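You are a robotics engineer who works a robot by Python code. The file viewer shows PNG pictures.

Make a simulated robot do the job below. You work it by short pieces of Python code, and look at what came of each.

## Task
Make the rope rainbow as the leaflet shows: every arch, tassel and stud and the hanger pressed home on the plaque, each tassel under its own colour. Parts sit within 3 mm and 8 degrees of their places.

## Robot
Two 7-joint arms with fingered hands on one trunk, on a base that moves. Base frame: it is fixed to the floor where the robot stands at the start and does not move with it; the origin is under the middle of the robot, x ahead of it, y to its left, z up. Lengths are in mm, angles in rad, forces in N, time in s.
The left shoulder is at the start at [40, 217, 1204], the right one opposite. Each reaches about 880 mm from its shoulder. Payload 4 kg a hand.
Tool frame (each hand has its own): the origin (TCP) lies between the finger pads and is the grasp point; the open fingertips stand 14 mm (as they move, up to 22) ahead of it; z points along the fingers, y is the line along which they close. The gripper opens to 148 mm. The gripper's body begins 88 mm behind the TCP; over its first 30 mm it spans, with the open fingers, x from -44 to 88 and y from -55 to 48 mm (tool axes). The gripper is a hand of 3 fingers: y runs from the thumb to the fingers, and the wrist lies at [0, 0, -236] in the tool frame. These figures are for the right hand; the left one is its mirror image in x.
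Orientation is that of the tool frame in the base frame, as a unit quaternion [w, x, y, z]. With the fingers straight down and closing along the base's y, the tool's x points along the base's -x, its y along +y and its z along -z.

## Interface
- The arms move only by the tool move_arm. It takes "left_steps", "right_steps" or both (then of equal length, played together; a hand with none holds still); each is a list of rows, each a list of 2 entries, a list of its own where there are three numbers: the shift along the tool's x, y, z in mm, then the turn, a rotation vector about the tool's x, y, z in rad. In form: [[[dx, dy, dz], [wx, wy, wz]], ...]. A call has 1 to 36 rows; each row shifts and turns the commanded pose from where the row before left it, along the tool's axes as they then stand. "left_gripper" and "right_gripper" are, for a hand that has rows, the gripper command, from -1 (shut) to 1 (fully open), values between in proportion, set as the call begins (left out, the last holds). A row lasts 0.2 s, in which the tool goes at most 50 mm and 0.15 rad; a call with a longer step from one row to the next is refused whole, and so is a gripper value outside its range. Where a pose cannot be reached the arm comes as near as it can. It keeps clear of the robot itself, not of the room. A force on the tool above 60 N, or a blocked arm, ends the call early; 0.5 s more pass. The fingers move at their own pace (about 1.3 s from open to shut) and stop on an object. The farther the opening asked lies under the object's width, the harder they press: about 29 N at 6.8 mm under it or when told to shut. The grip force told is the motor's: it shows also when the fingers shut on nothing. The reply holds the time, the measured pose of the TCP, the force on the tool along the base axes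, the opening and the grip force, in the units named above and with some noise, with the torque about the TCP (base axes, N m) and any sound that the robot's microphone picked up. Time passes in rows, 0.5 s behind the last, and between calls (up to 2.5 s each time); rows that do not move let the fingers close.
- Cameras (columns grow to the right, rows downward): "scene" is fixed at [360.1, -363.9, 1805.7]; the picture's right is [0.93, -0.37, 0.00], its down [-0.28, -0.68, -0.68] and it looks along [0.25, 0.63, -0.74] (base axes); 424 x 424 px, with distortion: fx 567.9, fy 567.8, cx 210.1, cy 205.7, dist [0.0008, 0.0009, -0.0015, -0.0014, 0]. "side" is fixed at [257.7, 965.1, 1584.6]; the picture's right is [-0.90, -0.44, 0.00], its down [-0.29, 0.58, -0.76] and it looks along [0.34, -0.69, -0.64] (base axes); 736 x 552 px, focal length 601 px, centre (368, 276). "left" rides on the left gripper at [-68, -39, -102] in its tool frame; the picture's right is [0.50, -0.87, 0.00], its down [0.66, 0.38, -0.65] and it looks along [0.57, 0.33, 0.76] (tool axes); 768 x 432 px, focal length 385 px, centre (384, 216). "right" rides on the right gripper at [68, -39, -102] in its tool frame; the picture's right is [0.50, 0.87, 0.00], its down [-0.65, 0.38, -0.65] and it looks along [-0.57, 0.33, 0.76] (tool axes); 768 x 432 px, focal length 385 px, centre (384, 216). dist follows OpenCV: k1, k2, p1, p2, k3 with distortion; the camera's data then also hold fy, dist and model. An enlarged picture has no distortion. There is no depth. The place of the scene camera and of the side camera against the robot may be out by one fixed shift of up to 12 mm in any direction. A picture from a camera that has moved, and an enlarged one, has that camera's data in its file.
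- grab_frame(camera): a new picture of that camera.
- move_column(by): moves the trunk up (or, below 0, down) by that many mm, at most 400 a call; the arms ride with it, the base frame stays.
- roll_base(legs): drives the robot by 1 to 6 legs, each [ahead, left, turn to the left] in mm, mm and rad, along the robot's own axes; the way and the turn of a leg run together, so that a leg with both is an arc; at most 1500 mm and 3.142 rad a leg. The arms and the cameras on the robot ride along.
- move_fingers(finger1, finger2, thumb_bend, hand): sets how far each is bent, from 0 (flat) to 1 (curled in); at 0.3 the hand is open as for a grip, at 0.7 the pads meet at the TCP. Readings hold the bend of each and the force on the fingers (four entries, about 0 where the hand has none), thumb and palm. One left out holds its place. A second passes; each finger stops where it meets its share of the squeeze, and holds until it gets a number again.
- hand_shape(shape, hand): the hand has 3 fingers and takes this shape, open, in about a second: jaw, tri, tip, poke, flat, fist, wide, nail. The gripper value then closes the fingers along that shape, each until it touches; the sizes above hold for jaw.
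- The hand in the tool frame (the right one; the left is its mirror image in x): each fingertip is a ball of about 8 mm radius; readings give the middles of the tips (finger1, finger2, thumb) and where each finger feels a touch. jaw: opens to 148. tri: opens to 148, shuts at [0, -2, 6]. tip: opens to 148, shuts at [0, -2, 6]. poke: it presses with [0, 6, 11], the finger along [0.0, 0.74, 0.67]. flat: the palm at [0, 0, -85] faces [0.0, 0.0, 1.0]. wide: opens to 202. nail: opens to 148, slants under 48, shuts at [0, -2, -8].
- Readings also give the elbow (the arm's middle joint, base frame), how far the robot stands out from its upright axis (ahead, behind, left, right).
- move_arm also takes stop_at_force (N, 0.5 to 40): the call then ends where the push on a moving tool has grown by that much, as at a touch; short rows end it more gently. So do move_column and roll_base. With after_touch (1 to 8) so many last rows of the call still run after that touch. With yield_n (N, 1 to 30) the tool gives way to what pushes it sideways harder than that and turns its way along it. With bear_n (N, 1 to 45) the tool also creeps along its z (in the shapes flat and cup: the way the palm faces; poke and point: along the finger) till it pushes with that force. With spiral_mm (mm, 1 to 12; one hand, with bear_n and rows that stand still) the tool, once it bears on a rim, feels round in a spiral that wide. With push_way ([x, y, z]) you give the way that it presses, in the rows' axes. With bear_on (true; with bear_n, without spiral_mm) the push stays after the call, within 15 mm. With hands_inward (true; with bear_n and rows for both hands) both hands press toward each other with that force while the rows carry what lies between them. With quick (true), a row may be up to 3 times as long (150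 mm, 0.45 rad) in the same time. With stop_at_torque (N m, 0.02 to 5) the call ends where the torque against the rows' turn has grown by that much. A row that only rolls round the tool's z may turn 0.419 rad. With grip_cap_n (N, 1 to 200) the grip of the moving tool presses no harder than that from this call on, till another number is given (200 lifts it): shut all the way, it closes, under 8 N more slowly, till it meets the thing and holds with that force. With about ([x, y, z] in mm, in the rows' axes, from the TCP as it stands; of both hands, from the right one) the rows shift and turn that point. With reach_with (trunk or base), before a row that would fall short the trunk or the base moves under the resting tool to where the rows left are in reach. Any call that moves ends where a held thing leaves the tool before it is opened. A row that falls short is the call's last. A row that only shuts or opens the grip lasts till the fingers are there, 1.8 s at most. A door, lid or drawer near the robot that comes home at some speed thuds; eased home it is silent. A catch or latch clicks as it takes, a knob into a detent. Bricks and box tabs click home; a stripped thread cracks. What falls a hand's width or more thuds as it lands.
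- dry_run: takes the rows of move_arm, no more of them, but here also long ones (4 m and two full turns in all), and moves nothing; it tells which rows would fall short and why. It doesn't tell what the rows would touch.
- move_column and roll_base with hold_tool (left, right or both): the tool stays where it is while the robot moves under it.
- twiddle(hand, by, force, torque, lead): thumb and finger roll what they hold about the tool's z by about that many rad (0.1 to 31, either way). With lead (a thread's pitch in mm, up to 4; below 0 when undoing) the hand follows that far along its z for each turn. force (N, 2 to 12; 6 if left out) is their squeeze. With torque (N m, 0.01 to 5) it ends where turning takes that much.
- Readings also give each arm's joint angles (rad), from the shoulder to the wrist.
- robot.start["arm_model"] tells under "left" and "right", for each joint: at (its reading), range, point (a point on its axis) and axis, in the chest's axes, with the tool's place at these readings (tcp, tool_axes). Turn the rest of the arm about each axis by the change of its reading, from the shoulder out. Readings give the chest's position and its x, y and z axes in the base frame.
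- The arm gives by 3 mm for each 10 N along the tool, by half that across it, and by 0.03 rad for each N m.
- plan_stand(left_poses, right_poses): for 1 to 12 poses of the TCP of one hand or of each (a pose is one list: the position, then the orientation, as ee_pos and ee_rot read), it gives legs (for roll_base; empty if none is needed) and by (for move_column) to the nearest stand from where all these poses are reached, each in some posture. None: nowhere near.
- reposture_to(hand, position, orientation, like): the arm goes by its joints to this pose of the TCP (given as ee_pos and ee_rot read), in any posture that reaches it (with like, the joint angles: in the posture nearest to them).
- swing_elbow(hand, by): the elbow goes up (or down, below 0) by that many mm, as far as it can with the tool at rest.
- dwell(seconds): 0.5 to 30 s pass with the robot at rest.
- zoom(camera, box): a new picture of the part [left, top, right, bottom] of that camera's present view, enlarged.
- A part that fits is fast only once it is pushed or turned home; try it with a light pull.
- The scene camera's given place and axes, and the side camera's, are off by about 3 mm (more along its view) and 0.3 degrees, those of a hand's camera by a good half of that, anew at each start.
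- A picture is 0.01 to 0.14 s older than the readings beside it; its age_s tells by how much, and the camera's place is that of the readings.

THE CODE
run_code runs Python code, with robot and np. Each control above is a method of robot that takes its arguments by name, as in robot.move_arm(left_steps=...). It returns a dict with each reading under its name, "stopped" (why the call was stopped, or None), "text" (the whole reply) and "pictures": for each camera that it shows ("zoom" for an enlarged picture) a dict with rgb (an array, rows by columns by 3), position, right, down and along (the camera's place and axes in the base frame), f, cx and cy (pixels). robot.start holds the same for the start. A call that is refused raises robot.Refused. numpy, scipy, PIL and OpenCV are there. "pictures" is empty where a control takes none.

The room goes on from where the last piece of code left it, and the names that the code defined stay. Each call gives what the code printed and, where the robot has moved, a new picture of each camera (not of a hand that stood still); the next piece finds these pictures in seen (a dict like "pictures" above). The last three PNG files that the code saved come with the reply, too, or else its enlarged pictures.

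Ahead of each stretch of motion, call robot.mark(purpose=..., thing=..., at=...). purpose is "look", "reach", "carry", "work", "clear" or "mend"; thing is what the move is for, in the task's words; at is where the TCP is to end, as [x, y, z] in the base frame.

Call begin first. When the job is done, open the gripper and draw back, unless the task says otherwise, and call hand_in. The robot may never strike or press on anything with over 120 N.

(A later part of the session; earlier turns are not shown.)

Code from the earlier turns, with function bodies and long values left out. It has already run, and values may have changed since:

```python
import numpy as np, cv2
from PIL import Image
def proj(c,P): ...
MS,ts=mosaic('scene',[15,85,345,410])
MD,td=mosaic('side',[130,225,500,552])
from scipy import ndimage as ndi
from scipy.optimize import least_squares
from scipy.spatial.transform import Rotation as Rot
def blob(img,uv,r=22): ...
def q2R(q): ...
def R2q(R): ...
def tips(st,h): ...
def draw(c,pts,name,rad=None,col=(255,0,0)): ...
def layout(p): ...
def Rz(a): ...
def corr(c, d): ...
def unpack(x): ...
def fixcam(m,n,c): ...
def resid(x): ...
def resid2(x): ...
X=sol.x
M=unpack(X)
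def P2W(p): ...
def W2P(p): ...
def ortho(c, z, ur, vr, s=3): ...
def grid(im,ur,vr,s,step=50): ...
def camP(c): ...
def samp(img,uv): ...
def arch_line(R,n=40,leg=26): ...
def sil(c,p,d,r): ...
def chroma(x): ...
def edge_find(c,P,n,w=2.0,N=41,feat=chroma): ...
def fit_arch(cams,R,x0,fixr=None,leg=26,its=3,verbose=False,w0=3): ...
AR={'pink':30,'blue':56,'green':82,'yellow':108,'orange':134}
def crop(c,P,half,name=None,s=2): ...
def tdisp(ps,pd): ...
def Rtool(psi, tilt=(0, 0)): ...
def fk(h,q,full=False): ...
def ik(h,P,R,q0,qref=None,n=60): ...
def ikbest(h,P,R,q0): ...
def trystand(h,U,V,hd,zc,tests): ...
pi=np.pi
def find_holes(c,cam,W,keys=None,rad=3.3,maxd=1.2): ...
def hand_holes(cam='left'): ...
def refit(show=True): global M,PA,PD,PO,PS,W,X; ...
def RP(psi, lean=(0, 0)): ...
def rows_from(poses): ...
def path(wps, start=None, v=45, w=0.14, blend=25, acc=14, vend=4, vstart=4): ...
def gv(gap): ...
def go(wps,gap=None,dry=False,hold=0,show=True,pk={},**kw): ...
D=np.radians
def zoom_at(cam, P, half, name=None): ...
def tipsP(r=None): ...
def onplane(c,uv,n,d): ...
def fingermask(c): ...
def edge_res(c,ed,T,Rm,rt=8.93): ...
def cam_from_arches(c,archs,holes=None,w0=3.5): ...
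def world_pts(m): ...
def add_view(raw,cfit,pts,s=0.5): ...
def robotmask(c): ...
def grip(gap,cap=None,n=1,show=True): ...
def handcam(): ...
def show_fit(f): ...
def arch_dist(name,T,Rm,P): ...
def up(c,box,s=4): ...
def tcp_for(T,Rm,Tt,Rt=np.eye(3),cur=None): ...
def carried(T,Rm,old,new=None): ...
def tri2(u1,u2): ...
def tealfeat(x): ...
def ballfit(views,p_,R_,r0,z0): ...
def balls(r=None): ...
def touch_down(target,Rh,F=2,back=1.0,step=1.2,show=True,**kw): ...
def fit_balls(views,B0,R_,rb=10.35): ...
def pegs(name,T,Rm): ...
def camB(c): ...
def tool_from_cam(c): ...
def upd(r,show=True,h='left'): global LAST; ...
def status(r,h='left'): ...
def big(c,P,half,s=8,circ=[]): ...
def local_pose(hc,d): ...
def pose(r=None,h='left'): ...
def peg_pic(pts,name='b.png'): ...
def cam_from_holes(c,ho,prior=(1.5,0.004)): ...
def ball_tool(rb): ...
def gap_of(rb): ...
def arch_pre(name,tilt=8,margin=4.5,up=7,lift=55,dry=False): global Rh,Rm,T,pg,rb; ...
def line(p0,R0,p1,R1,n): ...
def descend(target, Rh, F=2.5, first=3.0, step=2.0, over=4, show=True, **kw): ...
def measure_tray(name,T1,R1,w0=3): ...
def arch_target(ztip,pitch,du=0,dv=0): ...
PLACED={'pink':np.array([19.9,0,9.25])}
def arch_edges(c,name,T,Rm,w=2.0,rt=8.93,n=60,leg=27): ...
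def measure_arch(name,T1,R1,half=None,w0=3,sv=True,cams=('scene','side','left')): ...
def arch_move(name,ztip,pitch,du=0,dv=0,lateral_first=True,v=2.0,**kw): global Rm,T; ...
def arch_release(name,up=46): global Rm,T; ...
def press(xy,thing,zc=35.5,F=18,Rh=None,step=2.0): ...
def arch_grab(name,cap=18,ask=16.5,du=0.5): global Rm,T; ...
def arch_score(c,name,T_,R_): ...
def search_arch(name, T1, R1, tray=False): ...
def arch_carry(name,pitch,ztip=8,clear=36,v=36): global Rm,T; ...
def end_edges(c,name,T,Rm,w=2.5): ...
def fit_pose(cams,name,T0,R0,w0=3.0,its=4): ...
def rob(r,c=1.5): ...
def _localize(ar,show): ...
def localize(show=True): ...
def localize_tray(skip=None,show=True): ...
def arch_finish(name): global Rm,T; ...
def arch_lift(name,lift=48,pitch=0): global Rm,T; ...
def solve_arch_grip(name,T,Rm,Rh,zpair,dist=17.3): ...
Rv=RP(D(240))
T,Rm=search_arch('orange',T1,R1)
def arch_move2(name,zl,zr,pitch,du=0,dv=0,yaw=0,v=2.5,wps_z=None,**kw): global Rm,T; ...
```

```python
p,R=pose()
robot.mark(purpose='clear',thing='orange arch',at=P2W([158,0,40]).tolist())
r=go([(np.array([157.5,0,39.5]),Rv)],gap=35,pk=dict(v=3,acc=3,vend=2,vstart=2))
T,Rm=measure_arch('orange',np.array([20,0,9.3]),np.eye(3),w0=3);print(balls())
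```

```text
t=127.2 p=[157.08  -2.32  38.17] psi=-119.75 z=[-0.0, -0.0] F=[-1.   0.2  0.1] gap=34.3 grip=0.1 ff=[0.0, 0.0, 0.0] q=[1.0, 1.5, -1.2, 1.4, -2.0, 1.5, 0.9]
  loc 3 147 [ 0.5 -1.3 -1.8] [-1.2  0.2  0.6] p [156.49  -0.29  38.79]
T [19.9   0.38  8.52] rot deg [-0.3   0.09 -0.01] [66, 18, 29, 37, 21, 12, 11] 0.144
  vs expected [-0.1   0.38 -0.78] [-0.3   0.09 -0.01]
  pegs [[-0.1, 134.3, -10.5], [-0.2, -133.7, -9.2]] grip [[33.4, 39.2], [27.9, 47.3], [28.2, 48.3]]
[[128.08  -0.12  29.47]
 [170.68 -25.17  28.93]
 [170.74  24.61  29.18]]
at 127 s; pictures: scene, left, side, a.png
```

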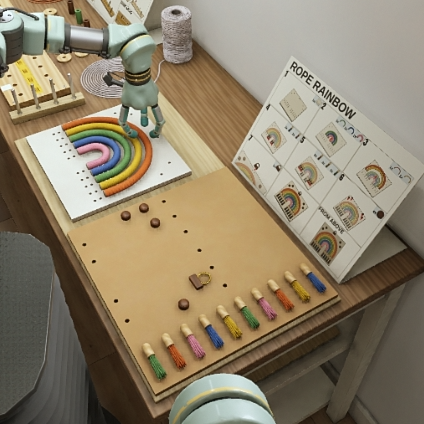

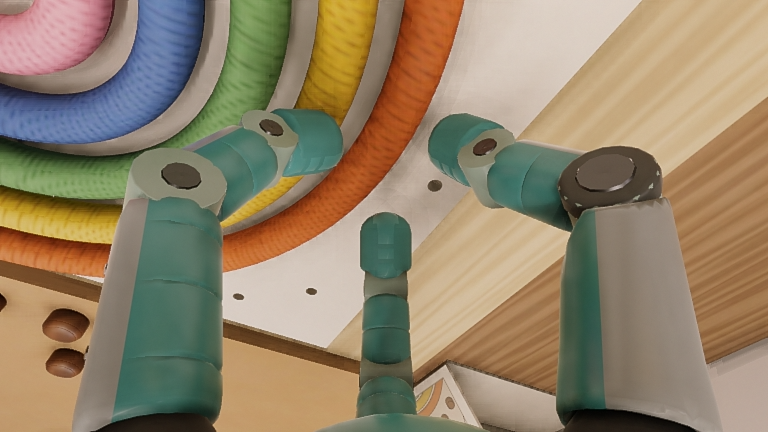

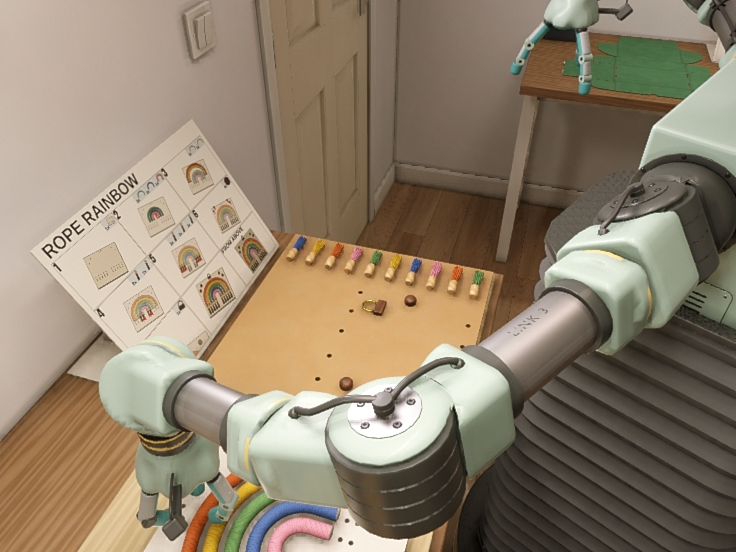

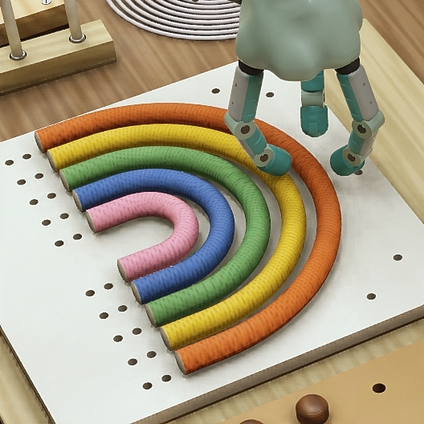

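```python
def press(xy,thing,zc=35.5,F=18,Rh=None,step=2.0):
    Rh=Rv if Rh is None else Rh
    p,R=pose();robot.mark(purpose='work',thing=thing,at=P2W([xy[0],xy[1],zc]).tolist())
    mid=np.array([xy[0],xy[1],zc+6]);n1=max(2,int(np.ceil(np.linalg.norm(mid-p)/4)))
    end=np.array([xy[0],xy[1],zc-12]);ps=[(p,R)]+line(p,R,mid,Rh,n1)+line(mid,Rh,end,Rh,int((mid[2]-end[2])/step))
    r=upd(robot.move_arm(left_steps=rows_from(ps),stop_at_force=F,left_gripper=-1,grip_cap_n=14))
    return 'snap' in r['text']
ok=press((156.3,0),'orange arch');print(ok)
if ok: PLACED['orange']=np.array([20,0,9.25])
# tassel geometry from the start mosaics
PS,PD=camP(fixcam(M,'scene',MS)),camP(fixcam(M,'side',MD))
def orthoP(c,z,ur,vr,s=3):
    us=np.arange(ur[1],ur[0],-1/s);vs=np.arange(vr[1],vr[0],-1/s);UU,VV=np.meshgrid(us,vs,indexing='ij')
    uv=proj(c,np.stack([UU,VV,np.full_like(UU,z)],-1)).astype(np.float32);return cv2.remap(c['rgb'],uv[...,0],uv[...,1],cv2.INTER_CUBIC)
ur,vr=(-40,40),(-615,-505)
Image.fromarray(np.vstack([grid(orthoP(c_,5.85,ur,vr,8),ur,vr,8,10) for c_ in(PS,PD)])).save('a.png')
Image.fromarray(np.hstack([big(PS,[-20,-550,5],150,3),big(PD,[-20,-545,5],150,3)])).save('b.png')
```

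```text
t=129.9 p=[157.99  -2.73  36.51] psi=-120.17 z=[-0.0, -0.002] F=[-1.  -0.6  2.9] gap=0.1 grip=14.3 ff=[0.0, 0.1, 0.0] q=[0.9, 1.5, -1.2, 1.4, -2.0, 1.5, 0.9]
   >> heard: snap
   >> stopped in row 11 (left hand): the force on the tool changed by as much as was asked; the commanded pose now lies on the row's line, as far along as the tool got
True
at 130 s; pictures: scene, left, side, a.png, b.png
```

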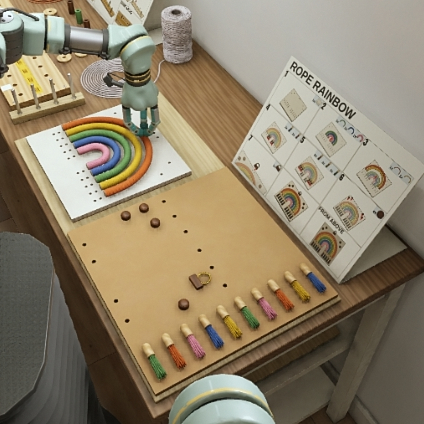

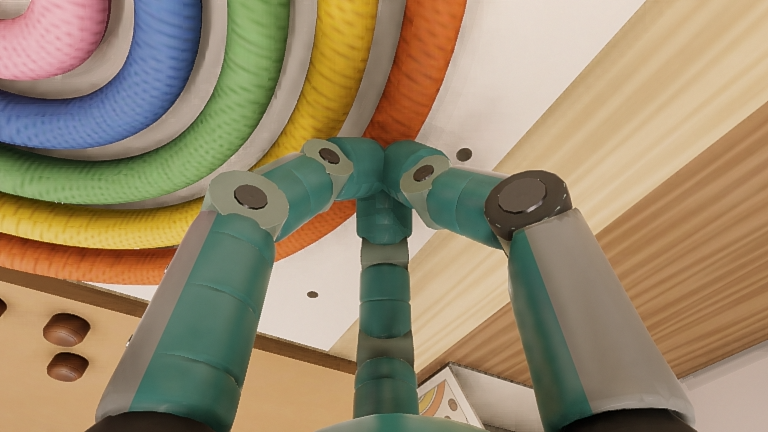

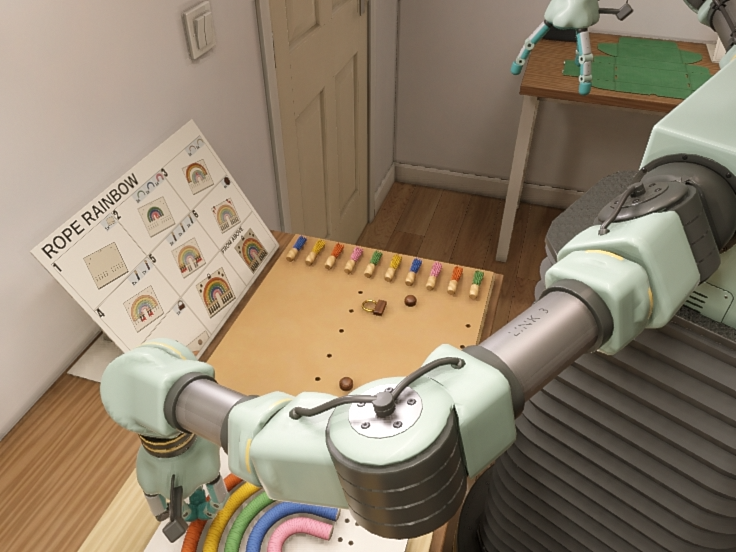

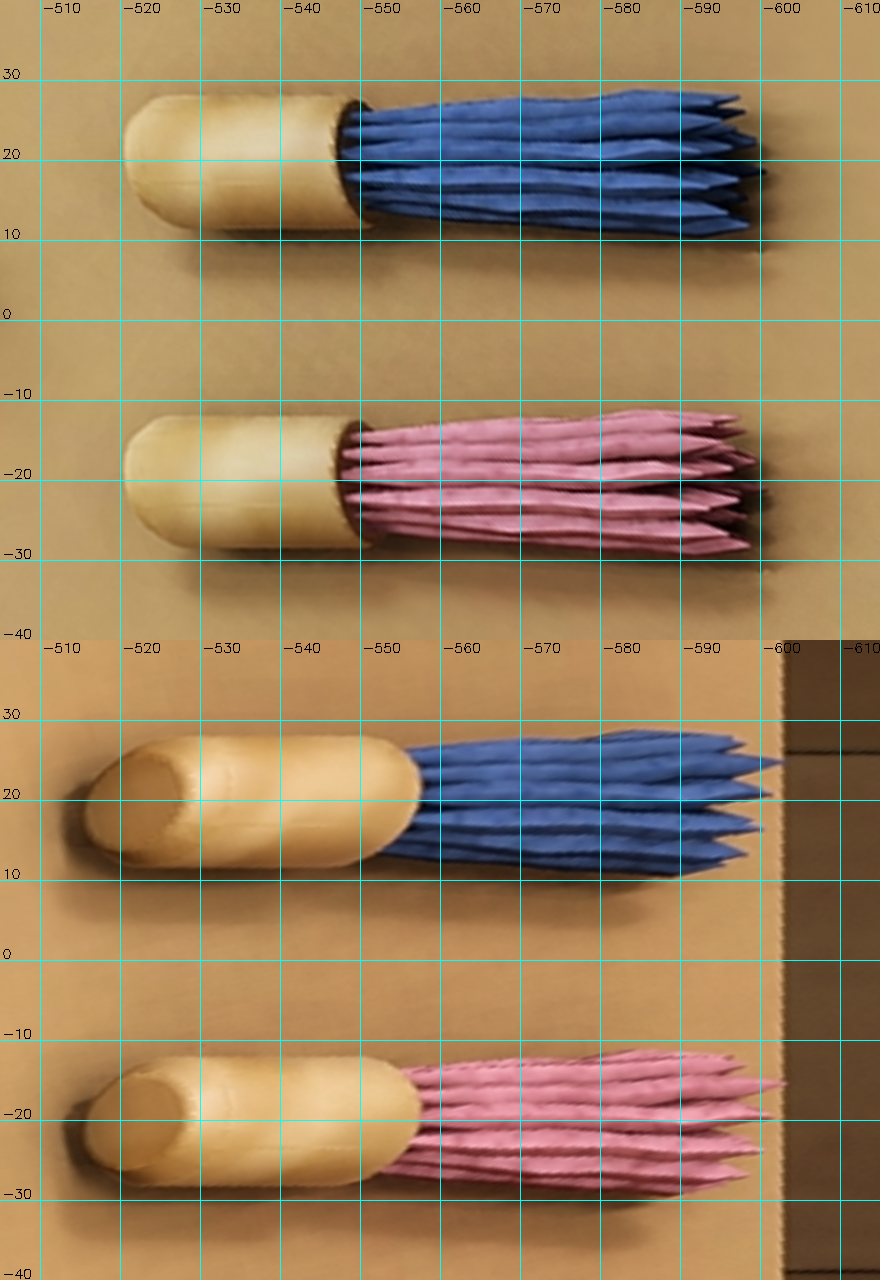

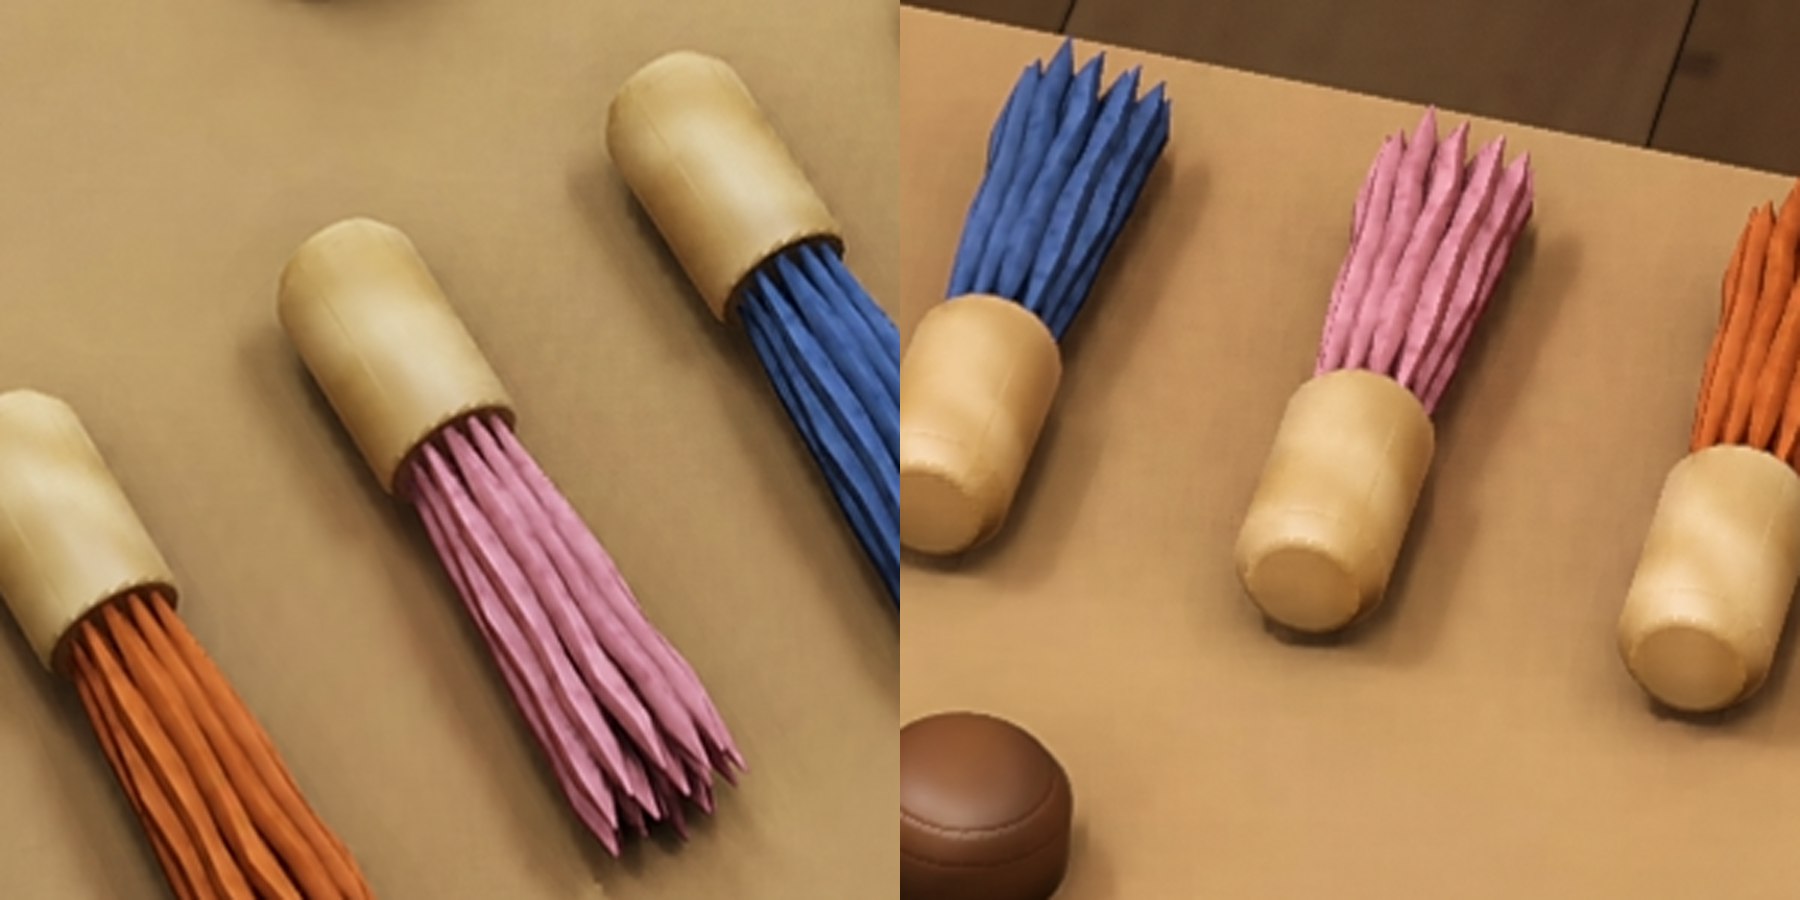

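```python
TZ=4.9;TV=-536.5
RT_TRAY=Rz(pi/2)   # tassel frame: x to the head
TAS={-100:'green',-60:'orange',-20:'pink',20:'blue',60:'yellow',100:'green',140:'pink',180:'orange',220:'yellow',260:'blue'}
FN=['finger1','finger2','thumb_bend']
def bend_of(rb): return float(0.7-(rb-3.3-8)/188)
def fingers(rbs,show=True):
    kw={FN[i]:bend_of(v) for i,v in enumerate(rbs) if v is not None}
    return upd(robot.move_fingers(hand='left',**kw),show)
def tas_plan(u,side,tilt,xg=-2.0,rp=10.8,zlow=6.2,mp=1.3):
    # side L: single finger f1 towards -U; side R: thumb towards +U.  tilt>0 raises the single finger
    sg=-1 if side=='L' else 1;si=0 if side=='L' else 2
    Rh=RP(D(240 if side=='L' else 180),(0,D(-sg*tilt)))
    def B_(x):
        rbs=np.full(3,rp);rbs[si]=x[2];return np.array([x[0],TV+xg,x[1]])+ball_tool(rbs)@Rh.T
    def rs(x):
        B=B_(x);d=np.hypot(B[:,0]-u,B[:,2]-TZ);return [d[si]-16.3,d[1]-16.3,B[:,2].min()-zlow]
    x=least_squares(rs,[u-sg*10,16,26]).x;B=B_(x)
    return dict(u=u,side=side,sg=sg,si=si,Rh=Rh,pg=np.array([x[0]-sg*mp,TV+xg,x[1]]),rs=x[2],rp=rp,B=B,mp=mp,col=TAS[u])
TP=tas_plan(140,'L',5);print(TP)
def tas_reach(TP,up=22,**kw):
    p,R=pose();pg,Rh=TP['pg'],TP['Rh']
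    robot.mark(purpose='reach',thing=TP['col']+' tassel',at=P2W(pg).tolist())
    dirv=pg-p;dirv[2]=0;dirv/=np.linalg.norm(dirv)
    wps=[(np.r_[p[:2]+dirv[:2]*8,max(p[2]+18,60)],R),(pg+[0,0,52]-dirv*8,Rh),(pg+[0,0,up],Rh,16)]
    pk=dict(v=46,acc=11,vend=3,blend=18)
    r=go(wps,dry=True,pk=pk)
    if 'every row is in reach' not in r['text']: return False
    go(wps,pk=pk,gap=4.0,**kw)
    rbs=[TP['rp']]*3;rbs[TP['si']]=TP['rs']+TP['mp']+2.8
    r=fingers(rbs);print(r['left_fingertips'],r['left_bend'])
    return True
tas_reach(TP)
print(pose()[0]-TP['pg'],balls())
hz=zoom_at('left',[140,TV-10,5],50,'a.png');zoom_at('side',[140,TV,15],45,'b.png');zoom_at('scene',[140,TV-10,15],45,'c.png');
```

```text
{'u': 140, 'side': 'L', 'sg': -1, 'si': 0, 'Rh': array([[ 0.86, -0.5 , -0.09],
       [-0.5 , -0.87,  0.  ],
       [-0.08,  0.04, -1.  ]]), 'pg': array([ 153.02, -538.5 ,   16.43]), 'rs': np.float64(26.745891012024362), 'rp': 10.8, 'B': array([[ 124.22, -538.5 ,    9.  ],
       [ 156.25, -547.85,    6.2 ],
       [ 156.25, -529.15,    6.2 ]]), 'mp': 1.3, 'col': 'pink'}
17 every row is in reach
left fingertips at the last pose, as now bent (base frame): [[693.0, 179.0, 872.0], [704.0, 175.0, 871.0], [702.0, 185.0, 871.0]]
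t=134.5 p=[ 153.54 -537.11   33.75] psi=-120.00 z=[-0.085, 0.008] F=[ 0.4 -0.2 -0.3] gap=3.2 grip=0.1 ff=[0.0, 0.0, 0.1] q=[1.2, 0.4, -1.3, 1.3, -2.5, 2.0, 1.6]
t=135.8 p=[ 153.35 -536.97   33.64] psi=-120.00 z=[-0.085, 0.008] F=[0.1 0.1 0. ] gap=15.7 grip=0.0 ff=[0.0, 0.0, 0.0] q=[1.2, 0.4, -1.3, 1.3, -2.5, 2.0, 1.6]
[[-22.0, 12.3, 5.5], [7.3, 3.7, 6.0], [-0.1, -9.4, 5.2]] [0.61, 0.7, 0.7]
[ 0.33  1.53 17.21] [[ 124.19 -536.53   27.1 ]
 [ 158.63 -546.61   23.58]
 [ 158.87 -525.86   24.53]]
at 136 s; pictures: scene, left, side, a.png, b.png, c.png
```

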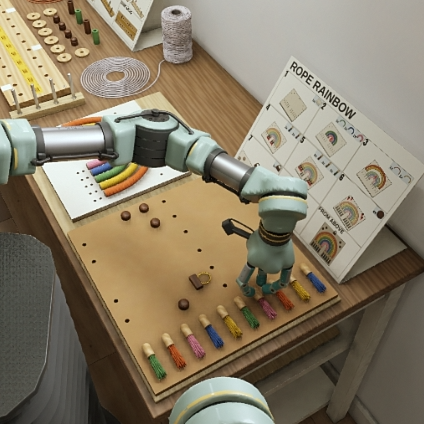

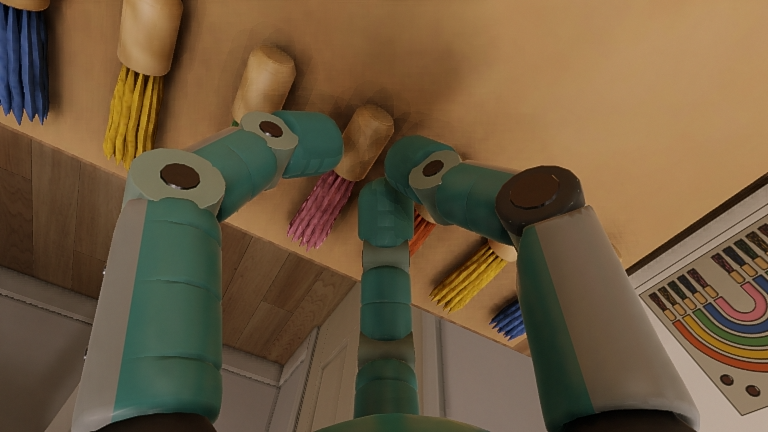

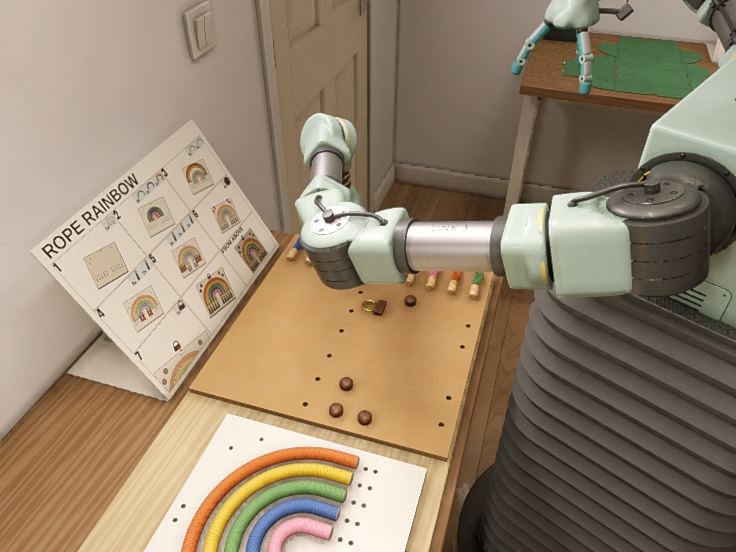

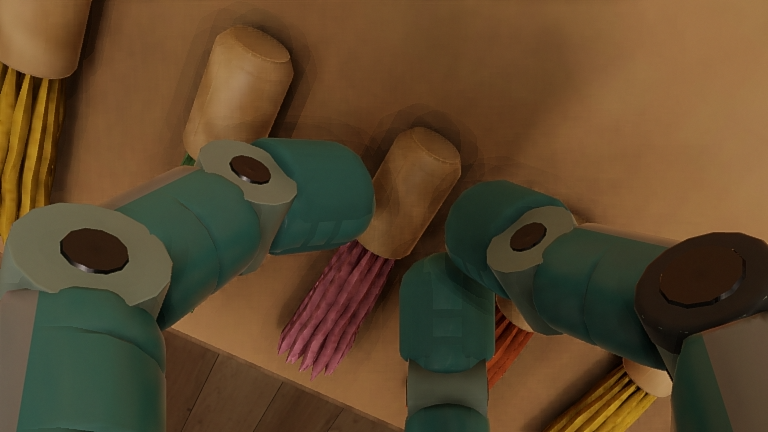

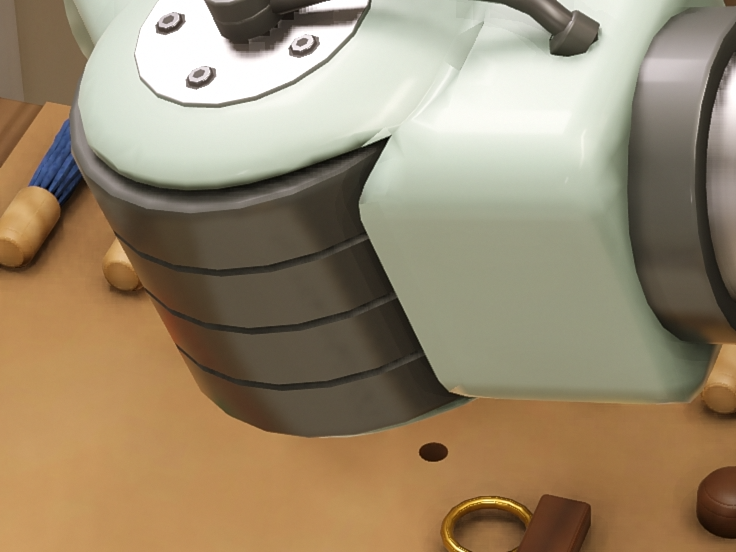

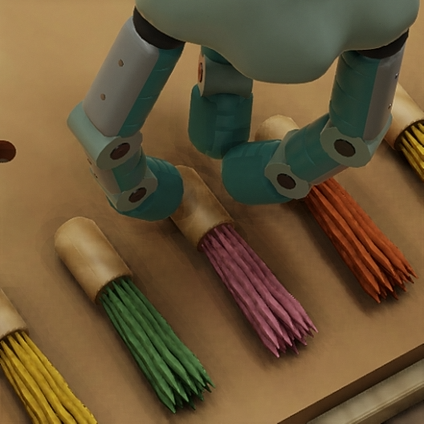

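```python
M['cam']['left']=M['cam']['left']+np.array([0.4,-1.2,-1.0,0,0,0]);X[32:38]=M['cam']['left']
TM=dict(a0=6.7,a1=9.0,b0=6.0,b1=7.0,rb=8.0,xj=-13.5,xh=13.5)
def isfinger(c):
    r_,g_,b_=c.T;mx=c.max(-1).T;mn=c.min(-1).T
    return ((g_>r_*1.12)&(b_>r_*1.02)&(b_<g_*1.2))
def isbead(c):
    r_,g_,b_=c.T;return (r_>g_*1.06)&(r_<g_*1.75)&(g_>b_*1.2)&(g_<b_*2.9)
YC={'pink':lambda r,g,b:(r>g*1.2)&(b>g*0.85),'green':lambda r,g,b:(g>r*0.98)&(g>b*1.45),'orange':lambda r,g,b:(r>g*1.85),
    'blue':lambda r,g,b:(b>g*1.15)&(b>r*1.3),'yellow':lambda r,g,b:(r>b*3.3)&(g>r*0.6)}
def feat2(x):
    x=x+6;s=x.sum(-1,keepdims=True);return np.concatenate([x/s,0.12*np.log(s)],-1)
def yarn_ab(x,tm): f=(-x-17)/34;return tm['a0']+f*(tm['a1']-tm['a0']),tm['b0']+f*(tm['b1']-tm['b0'])
def tas_support(kind,x,nl,tm):
    if kind==0: a_,b_=yarn_ab(x,tm);return np.sqrt((a_*nl[:,1])**2+(b_*nl[:,2])**2)
    return np.full(len(x),tm['rb'])
def head_profile(tm): 
    return np.array([[tm['xh'],5.2],[tm['xh']-1.0,6.3],[tm['xh']-2.5,7.2],[tm['xh']-5,7.9]])
def tas_edges(c,col,T_,R_,w=2.0,tm=None):
    tm=tm or TM;H,Wd=c['rgb'].shape[:2];ax=R_[:,0];out=[]
    def inside(P): 
        uv=proj(c,P);return (uv[:,0]>6)&(uv[:,0]<Wd-6)&(uv[:,1]>6)&(uv[:,1]<H-6)&((P-c['position'])@c['along']>20)
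    def S(P): return samp(c['rgb'],proj(c,P))
    def yarn_frac(P,n):
        return np.mean([YC[col](*S(P-n*k).T) for k in(0.8,1.5,2.2,3.0)],0)
    for kind,xs in((0,np.linspace(-18,-50,22)),(1,np.linspace(-11.5,7.5,14))):
        p=T_+np.outer(xs,ax);n=np.cross(np.tile(ax,(len(xs),1)),p-c['position']);n/=np.linalg.norm(n,axis=1,keepdims=True)
        for sg in(1,-1):
            nn=sg*n;P=p+nn*tas_support(kind,xs,nn@R_,tm)[:,None];ok=inside(P)
            if not ok.any(): continue
            E,g=edge_find(c,P,nn,w,feat=chroma if kind==0 else feat2)
            co=S(E+nn*1.2);ci=S(E-nn*1.2)
            ok&=~isfinger(co)&~isfinger(ci)&~isfinger(S(E-nn*3))
            if kind==0: ok&=(yarn_frac(E,nn)>0.7)&~YC[col](*co.T)&(co[:,0]>=co[:,2]*0.93)
            else: ok&=isbead(ci)&isbead(S(E-nn*4))&(g>0.004)
            for i in np.nonzero(ok)[0]: out.append((kind,xs[i],sg,*proj(c,E[i]),0))
    ph=np.linspace(0,2*np.pi,48,endpoint=False);n0=np.stack([0*ph,np.cos(ph),np.sin(ph)],1)
    v=c['position']-T_;v/=np.linalg.norm(v)
    # junction rim (only from the head side or square on)
    P=T_+(np.array([tm['xj'],0,0])+n0*7.8)@R_.T;ok=inside(P)&((n0@R_.T)@v>0.5*np.sqrt(1-(v@ax)**2))
    if ok.any():
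        A_=np.tile(ax,(48,1));E,g=edge_find(c,P,A_,w*1.3,feat=chroma)
        ok&=isbead(S(E+A_*1.5))&~YC[col](*S(E+A_*1.5).T)&(yarn_frac(E,A_)>0.4)&~isfinger(S(E-A_*1.5))
        for i in np.nonzero(ok)[0]: out.append((2,ph[i],1,*proj(c,E[i]),0))
    # outline of the rounded head
    e1=ax-v*(v@ax);e1/=np.linalg.norm(e1);e2=np.cross(v,e1);an=np.linspace(-1.1,1.1,15);nn=np.outer(np.cos(an),e1)+np.outer(np.sin(an),e2)
    nl=nn@R_;hp=head_profile(tm);rr=np.hypot(nl[:,1],nl[:,2]);k=(np.outer(nl[:,0],hp[:,0])+np.outer(rr,hp[:,1])).argmax(1)
    Pl=np.stack([hp[k,0],hp[k,1]*nl[:,1]/rr,hp[k,1]*nl[:,2]/rr],1);P=T_+Pl@R_.T;ok=inside(P)
    if ok.any():
        E,g=edge_find(c,P,nn,w,feat=feat2)
        ok&=isbead(S(E-nn*1.2))&~isfinger(S(E+nn*1.2))&(g>0.004)
        for i in np.nonzero(ok)[0]: out.append((3,an[i],1,*proj(c,E[i]),0))
    return np.array(out).reshape(-1,6)
def tas_res(c,e,T_,R_,tm=None):
    tm=tm or TM;ax=R_[:,0];r=np.zeros(len(e));o=c['position']
    v=c['along']+np.outer((e[:,3]-c['cx'])/c['f'],c['right'])+np.outer((e[:,4]-c['cy'])/c['f'],c['down']);v/=np.linalg.norm(v,axis=1,keepdims=True)
    for kind in(0,1):
        m=e[:,0]==kind
        if m.any():
            n=np.cross(ax,v[m]);n/=np.linalg.norm(n,axis=1,keepdims=True)
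            r[m]=(n@(o-T_))*e[m,2]-tas_support(kind,e[m,1],n@R_,tm)
    m=e[:,0]==2
    if m.any():
        ph=e[m,1];P=T_+np.stack([0*ph+tm['xj'],7.8*np.cos(ph),7.8*np.sin(ph)],1)@R_.T;d=np.stack([0*ph,-np.sin(ph),np.cos(ph)],1)@R_.T
        n=np.cross(d,v[m]);n/=np.linalg.norm(n,axis=1,keepdims=True);r[m]=((o-P)*n).sum(1)
    m=e[:,0]==3
    if m.any():
        vv=o-T_;vv/=np.linalg.norm(vv);e1=ax-vv*(vv@ax);e1/=np.linalg.norm(e1);e2=np.cross(vv,e1)
        nn=np.outer(np.cos(e[m,1]),e1)+np.outer(np.sin(e[m,1]),e2);nn-=v[m]*(nn*v[m]).sum(1,keepdims=True);nn/=np.linalg.norm(nn,axis=1,keepdims=True)
        nl=nn@R_;hp=head_profile(tm);r[m]=nn@(o-T_)-(np.outer(nl[:,0],hp[:,0])+np.outer(np.hypot(nl[:,1],nl[:,2]),hp[:,1])).max(1)
    return r
def tas_T(u): return np.array([u,TV,TZ])
def draw_edges(c,es,name,s=1):
    im=np.ascontiguousarray(cv2.resize(c['rgb'],None,fx=s,fy=s,interpolation=cv2.INTER_CUBIC))
    im=np.clip(255*(im/255.)**0.75,0,255).astype(np.uint8)
    for e in es:
        for q in e: cv2.circle(im,(int((q[3]+.5)*s),int((q[4]+.5)*s)),2,[(0,255,255),(255,0,0),(255,255,255),(0,255,0)][int(q[0])],-1)
    if name: Image.fromarray(im).save(name)
    return im
hc=handcam();hzs=[zoom_at('left',[u,TV-15,5],55) for u in(60,140,220)]
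keys=list(TM);x=np.r_[[TM[k] for k in keys],TZ,np.zeros(6)]
for it in range(4):
    tm=dict(zip(keys,x[:7]));data=[]
    for c_,hand in [(PS,0),(PD,0)]+[(h_,1) for h_ in hzs]:
        cc=corr(c_,x[8:]) if hand else c_
        for u,col in TAS.items():
            e=tas_edges(cc,col,np.array([u,TV,x[7]]),RT_TRAY,3 if it==0 else 1.5,tm)
            if len(e): data.append((c_,hand,u,e))
    def rs(x):
        tm=dict(zip(keys,x[:7]));return np.concatenate([rob(tas_res(corr(c_,x[8:]) if hand else c_,e,np.array([u,TV,x[7]]),RT_TRAY,tm)/0.3) for c_,hand,u,e in data]+[x[8:11]/1.2,x[11:]/0.002])
    s=least_squares(rs,x,x_scale=np.r_[np.ones(11),[.003]*3]);x=s.x
print(dict(zip(keys,x[:7].round(2))),x[7],x[8:11],x[11:]*1000)
for c_,hand,u,e in data:
    if u in(-20,60,140,220):
        r_=tas_res(corr(c_,x[8:]) if hand else c_,e,np.array([u,TV,x[7]]),RT_TRAY,dict(zip(keys,x[:7])))
        print(hand,u,[(int((e[:,0]==k).sum()),round(float(np.median(r_[e[:,0]==k])),2)) for k in range(4) if (e[:,0]==k).any()])
draw_edges(hzs[1],[e for c_,h,u,e in data if c_ is hzs[1]],'a.png',2);
```

```text
{'a0': np.float64(6.37), 'a1': np.float64(8.61), 'b0': np.float64(7.14), 'b1': np.float64(7.34), 'rb': np.float64(7.99), 'xj': np.float64(-13.75), 'xh': np.float64(13.83)} 4.821380171110813 [-0.94 -0.19 -0.37] [2.87 0.2  0.8 ]
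0 -20 [(34, 0.14), (20, 0.0), (11, -0.19), (13, 0.08)]
0 60 [(42, 0.26), (21, 0.08), (10, -0.18), (11, 0.01)]
0 140 [(44, 0.04), (20, 0.04), (12, -0.19), (12, 0.08)]
0 220 [(41, 0.08), (22, 0.12), (10, -0.19), (12, 0.01)]
0 -20 [(34, -0.0), (23, 0.0), (16, 0.37), (15, -0.07)]
0 60 [(36, 0.11), (22, 0.0), (15, 0.38), (15, 0.01)]
0 140 [(40, -0.29), (25, 0.0), (15, 0.39), (15, -0.07)]
0 220 [(29, -0.22), (25, -0.07), (10, 0.39), (15, 0.16)]
1 60 [(22, -0.32), (21, -0.01), (7, 0.16)]
1 140 [(38, -0.4), (6, 0.02), (10, 0.09), (15, -0.07)]
1 220 [(23, -0.25), (9, -0.66), (8, 0.14), (1, 1.23)]
1 60 [(21, -0.39), (6, -0.01), (7, 0.08)]
1 140 [(39, -0.46), (7, -0.01), (8, 0.09), (15, -0.08)]
1 220 [(20, 0.39), (7, -0.51), (7, 0.1), (4, 0.23)]
1 140 [(39, -0.48), (5, 0.14), (9, 0.09)]
1 220 [(20, -0.1), (7, -1.11), (8, 0.06), (8, 0.13)]
at 136 s; pictures: a.png
```

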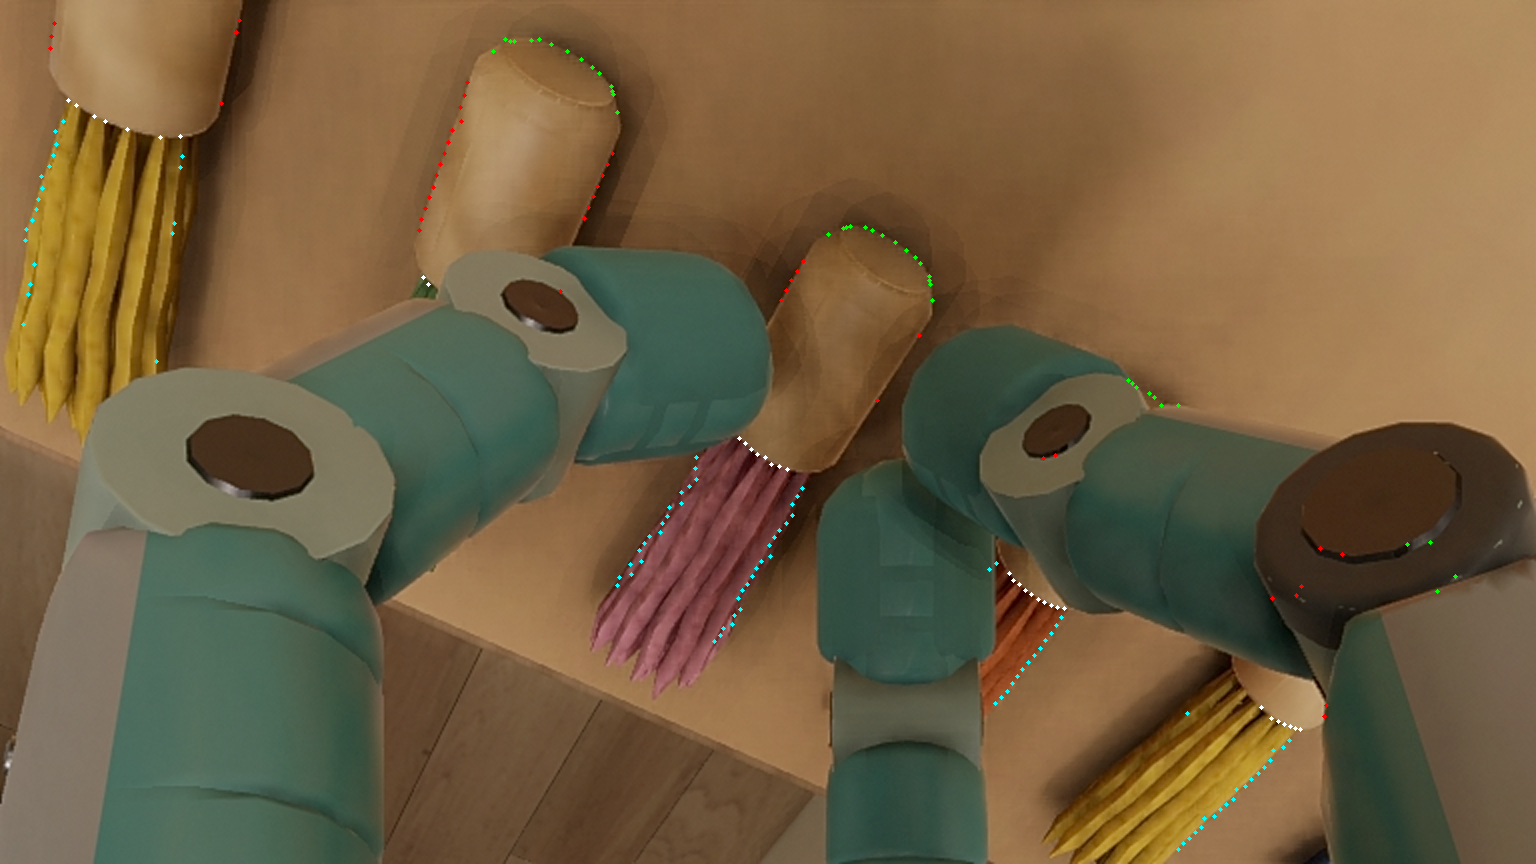

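```python
TM.update(a0=6.5,a1=8.8,b0=6.6,b1=7.4,rb=8.0,xj=-13.7,xh=13.8);TZ=4.85
_ef=edge_find
def edge_cross(c,P,n,w):
    s=np.linspace(-w-1.5,w+0.8,49);v=chroma(samp(c['rgb'],proj(c,P[:,None]+n[:,None]*s[None,:,None])))
    a_=np.median(v[:,:10],1);b_=np.median(v[:,-5:],1);d=a_-b_;L=(d**2).sum(1)+1e-9
    t=ndi.gaussian_filter1d(((v-b_[:,None])*d[:,None]).sum(2)/L[:,None],0.8,axis=1)
    k=np.clip(48-np.argmax(t[:,::-1]>0.45,1),0,47);i=np.arange(len(P));f=np.clip((t[i,k]-0.45)/(t[i,k]-t[i,k+1]+1e-9),0,1)
    return P+n*(s[k]+f*(s[1]-s[0]))[:,None],np.sqrt(L)
def edge_find(c,P,n,w=2.0,N=41,feat=chroma):
    if YARN[0] and feat is chroma: return edge_cross(c,P,n,w)
    return _ef(c,P,n,w,N,feat)
YARN=[False];_te=tas_edges
def tas_edges(*a,**k):
    YARN[0]=True
    try: return _te(*a,**k)
    finally: YARN[0]=False
TAS_ON=dict(TAS)
def localize_tas(skip=None,show=True):
    hc=handcam();d=np.zeros(6)
    for it in range(3):
        cc=corr(hc,d);ed={u:tas_edges(cc,col,tas_T(u),RT_TRAY,3 if it==0 else 1.5) for u,col in TAS_ON.items() if u!=skip and abs(u-pose()[0][0])<130};ed={u:e for u,e in ed.items() if len(e)}
        N=sum(len(e) for e in ed.values());we=min(1,np.sqrt(40/max(N,1)))
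        s=least_squares(lambda d:np.concatenate([rob(tas_res(corr(hc,d),e,tas_T(u),RT_TRAY)/0.3)*we for u,e in ed.items()]+[d[:3]/1.2,d[3:]/0.0018]),d,x_scale=[1,1,1,.005,.005,.005]);d=s.x
    local_pose(hc,d)
    if show: print('  loc',N,d[:3].round(1),(d[3:]*1000).round(1),'p',pose()[0])
    return corr(hc,d)
def tballs(T_,R_):
    q=(balls()-T_)@R_;return np.c_[q,np.hypot(q[:,1],q[:,2]),np.degrees(np.arctan2(q[:,2],np.abs(q[:,1])))].round(1).tolist()
localize_tas();print(tballs(tas_T(140),RT_TRAY))
def tas_down(TP):
    q=(balls()-tas_T(TP['u']));si=TP['si'];pr=[i for i in range(3) if i!=si];p,R=pose()
    # centre the bead between the single finger and the pair
    Bp=TP['B'];want=(Bp[si,0]+Bp[pr,0].mean())/2+TP['sg']*0.5
    tg=TP['pg'].copy();B=balls();tg[0]=p[0]+want-(B[si,0]+B[pr,0].mean())/2;tg[1]=p[1]+Bp[:,1].mean()-B[:,1].mean()
    r=descend(tg,TP['Rh'],F=2.5,first=4,step=2.2,over=3.5);localize_tas();print(tballs(tas_T(TP['u']),RT_TRAY),r.get('left_touch'))
tas_down(TP)
hz0=zoom_at('left',[140,TV-15,5],45,'a.png');zoom_at('scene',[140,TV-10,15],45,'c.png');
```

```text
loc 260 [-0.9 -0.5 -0.4] [ 0.3  0.2 -0.1] p [ 151.82 -535.27   33.76]
[[1.7, 17.3, 22.4, 28.3, 52.2], [-8.4, -17.1, 18.8, 25.4, 47.8], [12.3, -17.3, 19.8, 26.3, 48.8]]
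t=138.4 p=[ 153.2  -539.51   15.85] psi=-119.93 z=[-0.089, 0.0] F=[ 0.  -0.6 -0.1] gap=18.3 grip=0.2 ff=[0.1, 0.1, 0.0] q=[1.2, 0.4, -1.3, 1.3, -2.5, 2.0, 1.6]
   >> stopped in row 10 (left hand): the force on the tool changed by as much as was asked; the commanded pose now lies on the row's line, as far along as the tool got
  loc 258 [-0.6 -0.  -0.2] [ 1.1 -1.1 -0.8] p [ 152.4  -539.67   15.99]
[[-2.2, 20.4, 4.4, 20.9, 12.1], [-12.9, -17.6, 1.1, 17.7, 3.6], [7.5, -17.3, 1.6, 17.3, 5.2]] None
at 138 s; pictures: scene, left, side, a.png, c.png
```

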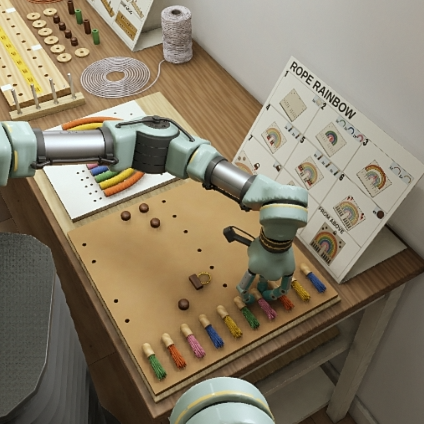

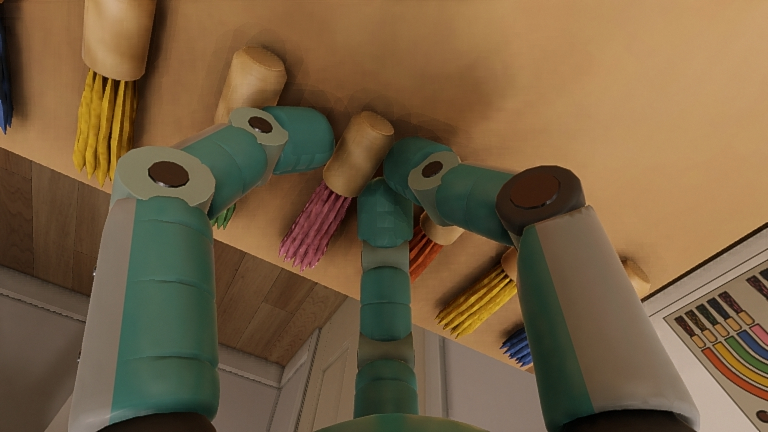

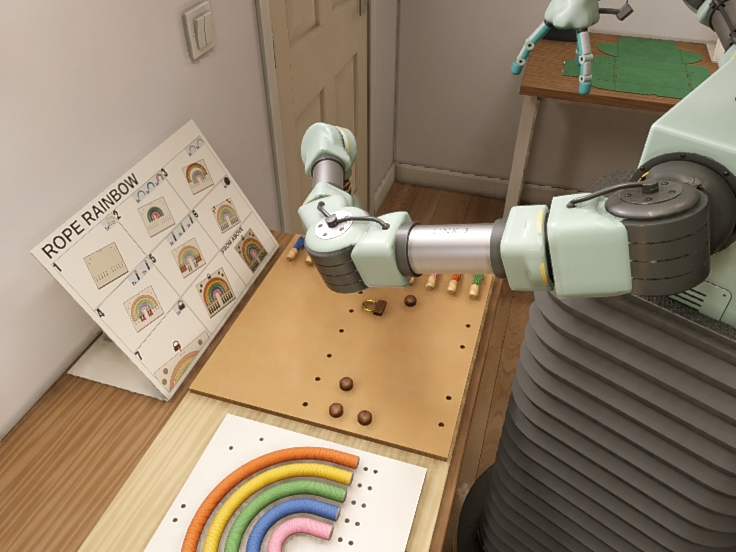

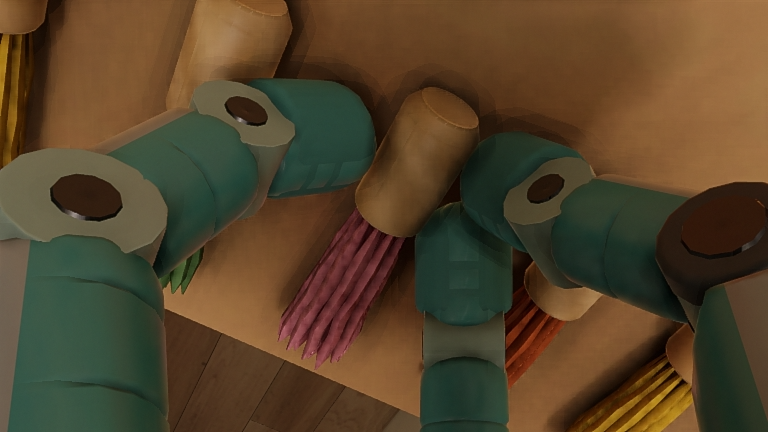

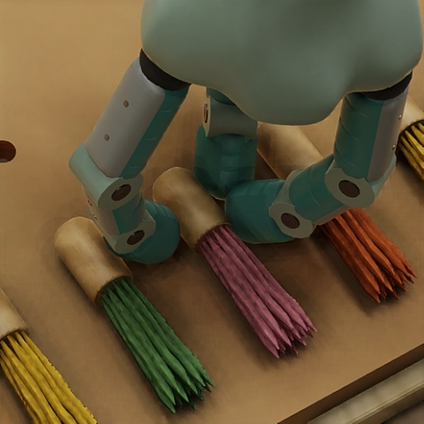

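```python
def fit_tas(cams,col,T0,R0,w0=2.5,its=4,roll_free=False):
    x=np.zeros(5)
    def po(x): return T0+x[:3],R0@Rot.from_rotvec([0,x[3],x[4]]).as_matrix()
    for it in range(its):
        eds=[(c,tas_edges(c,col,*po(x),w0 if it==0 else 1.5)) for c in cams];eds=[e for e in eds if len(e[1])]
        def rs(x): return np.concatenate([rob(tas_res(c,e,*po(x))/np.where(e[:,0]==0,0.45,0.25)) for c,e in eds]+[x/np.array([3,3,2,.08,.1])])
        s=least_squares(rs,x,x_scale=[1,1,1,.02,.02]);x=s.x
    sd=np.sqrt(np.diag(np.linalg.inv(s.jac.T@s.jac)))*2
    return (*po(x),eds,sd,np.median(np.abs(s.fun)))
def eul(R): return np.degrees(Rot.from_matrix(R).as_euler('ZYX'))[::-1]
def show_tas(f): print('T',f[0],'rpy',eul(f[1]),[[int((e[:,0]==k).sum()) for k in range(4)] for c,e in f[2]],'sd',f[3][:3].round(1),np.degrees(f[3][3:]).round(1),round(f[4],2))
def rezoom(hc,P,half=45):
    # enlarged hand picture with the localized pose
    z=zoom_at('left',P,half)
    for k in('position','right','down','along'): z[k]=hc[k]
    return z
def tas_close(TP,ds=3.2,dp=1.0):
    global T,Rm,TPL
    hc=localize_tas(show=False);TPL=(rezoom(hc,tas_T(TP['u'])+[0,-15,0]),tas_T(TP['u']),RT_TRAY)
    rbs=[TP['rp']-dp]*3;rbs[TP['si']]=TP['rs']-ds
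    r=fingers(rbs);print(r['left_fingertips'],r['left_bend'],r.get('left_touch'))
    hc=localize_tas(skip=TP['u']);hz=rezoom(hc,tas_T(TP['u'])+[0,-15,0]);cs_=zoom_at('scene',tas_T(TP['u'])+[0,-15,0],40)
    f=fit_tas([hz,cs_],TP['col'],tas_T(TP['u']),RT_TRAY);show_tas(f);T,Rm=f[:2];print(tballs(T,Rm))
    draw_edges(hz,[e for c,e in f[2] if c is hz],'a.png');draw_edges(cs_,[e for c,e in f[2] if c is cs_],'b.png')
tas_close(TP)
```

```text
t=139.5 p=[ 152.3  -540.1    18.51] psi=-119.90 z=[-0.093, 0.001] F=[-0.5  0.1  0.7] gap=13.7 grip=6.7 ff=[6.2, 3.1, 3.8] q=[1.2, 0.4, -1.3, 1.3, -2.5, 2.0, 1.6]
[[-19.9, 11.9, 6.7], [7.1, 4.2, 6.7], [-0.4, -8.8, 5.6]] [0.61, 0.69, 0.7] [[-15.9, 8.9, 7.1], [1.5, 4.3, 7.2], [-3.6, -4.6, 6.9]]
  loc 176 [-0.6 -1.5  0.6] [0.1 0.3 0.9] p [ 151.34 -539.75   17.14]
T [ 140.46 -536.52    5.01] rpy [-0.01 -1.83 90.83] [[39, 6, 14, 15], [42, 2, 11, 15]] sd [0.1 0.1 0.2] [0.8 0.3] 0.33
[[-3.2, 16.5, 4.5, 17.1, 15.3], [-13.4, -15.4, 1.9, 15.5, 6.9], [7.3, -15.8, 2.3, 16.0, 8.3]]
at 140 s; pictures: scene, left, side, a.png, b.png
```

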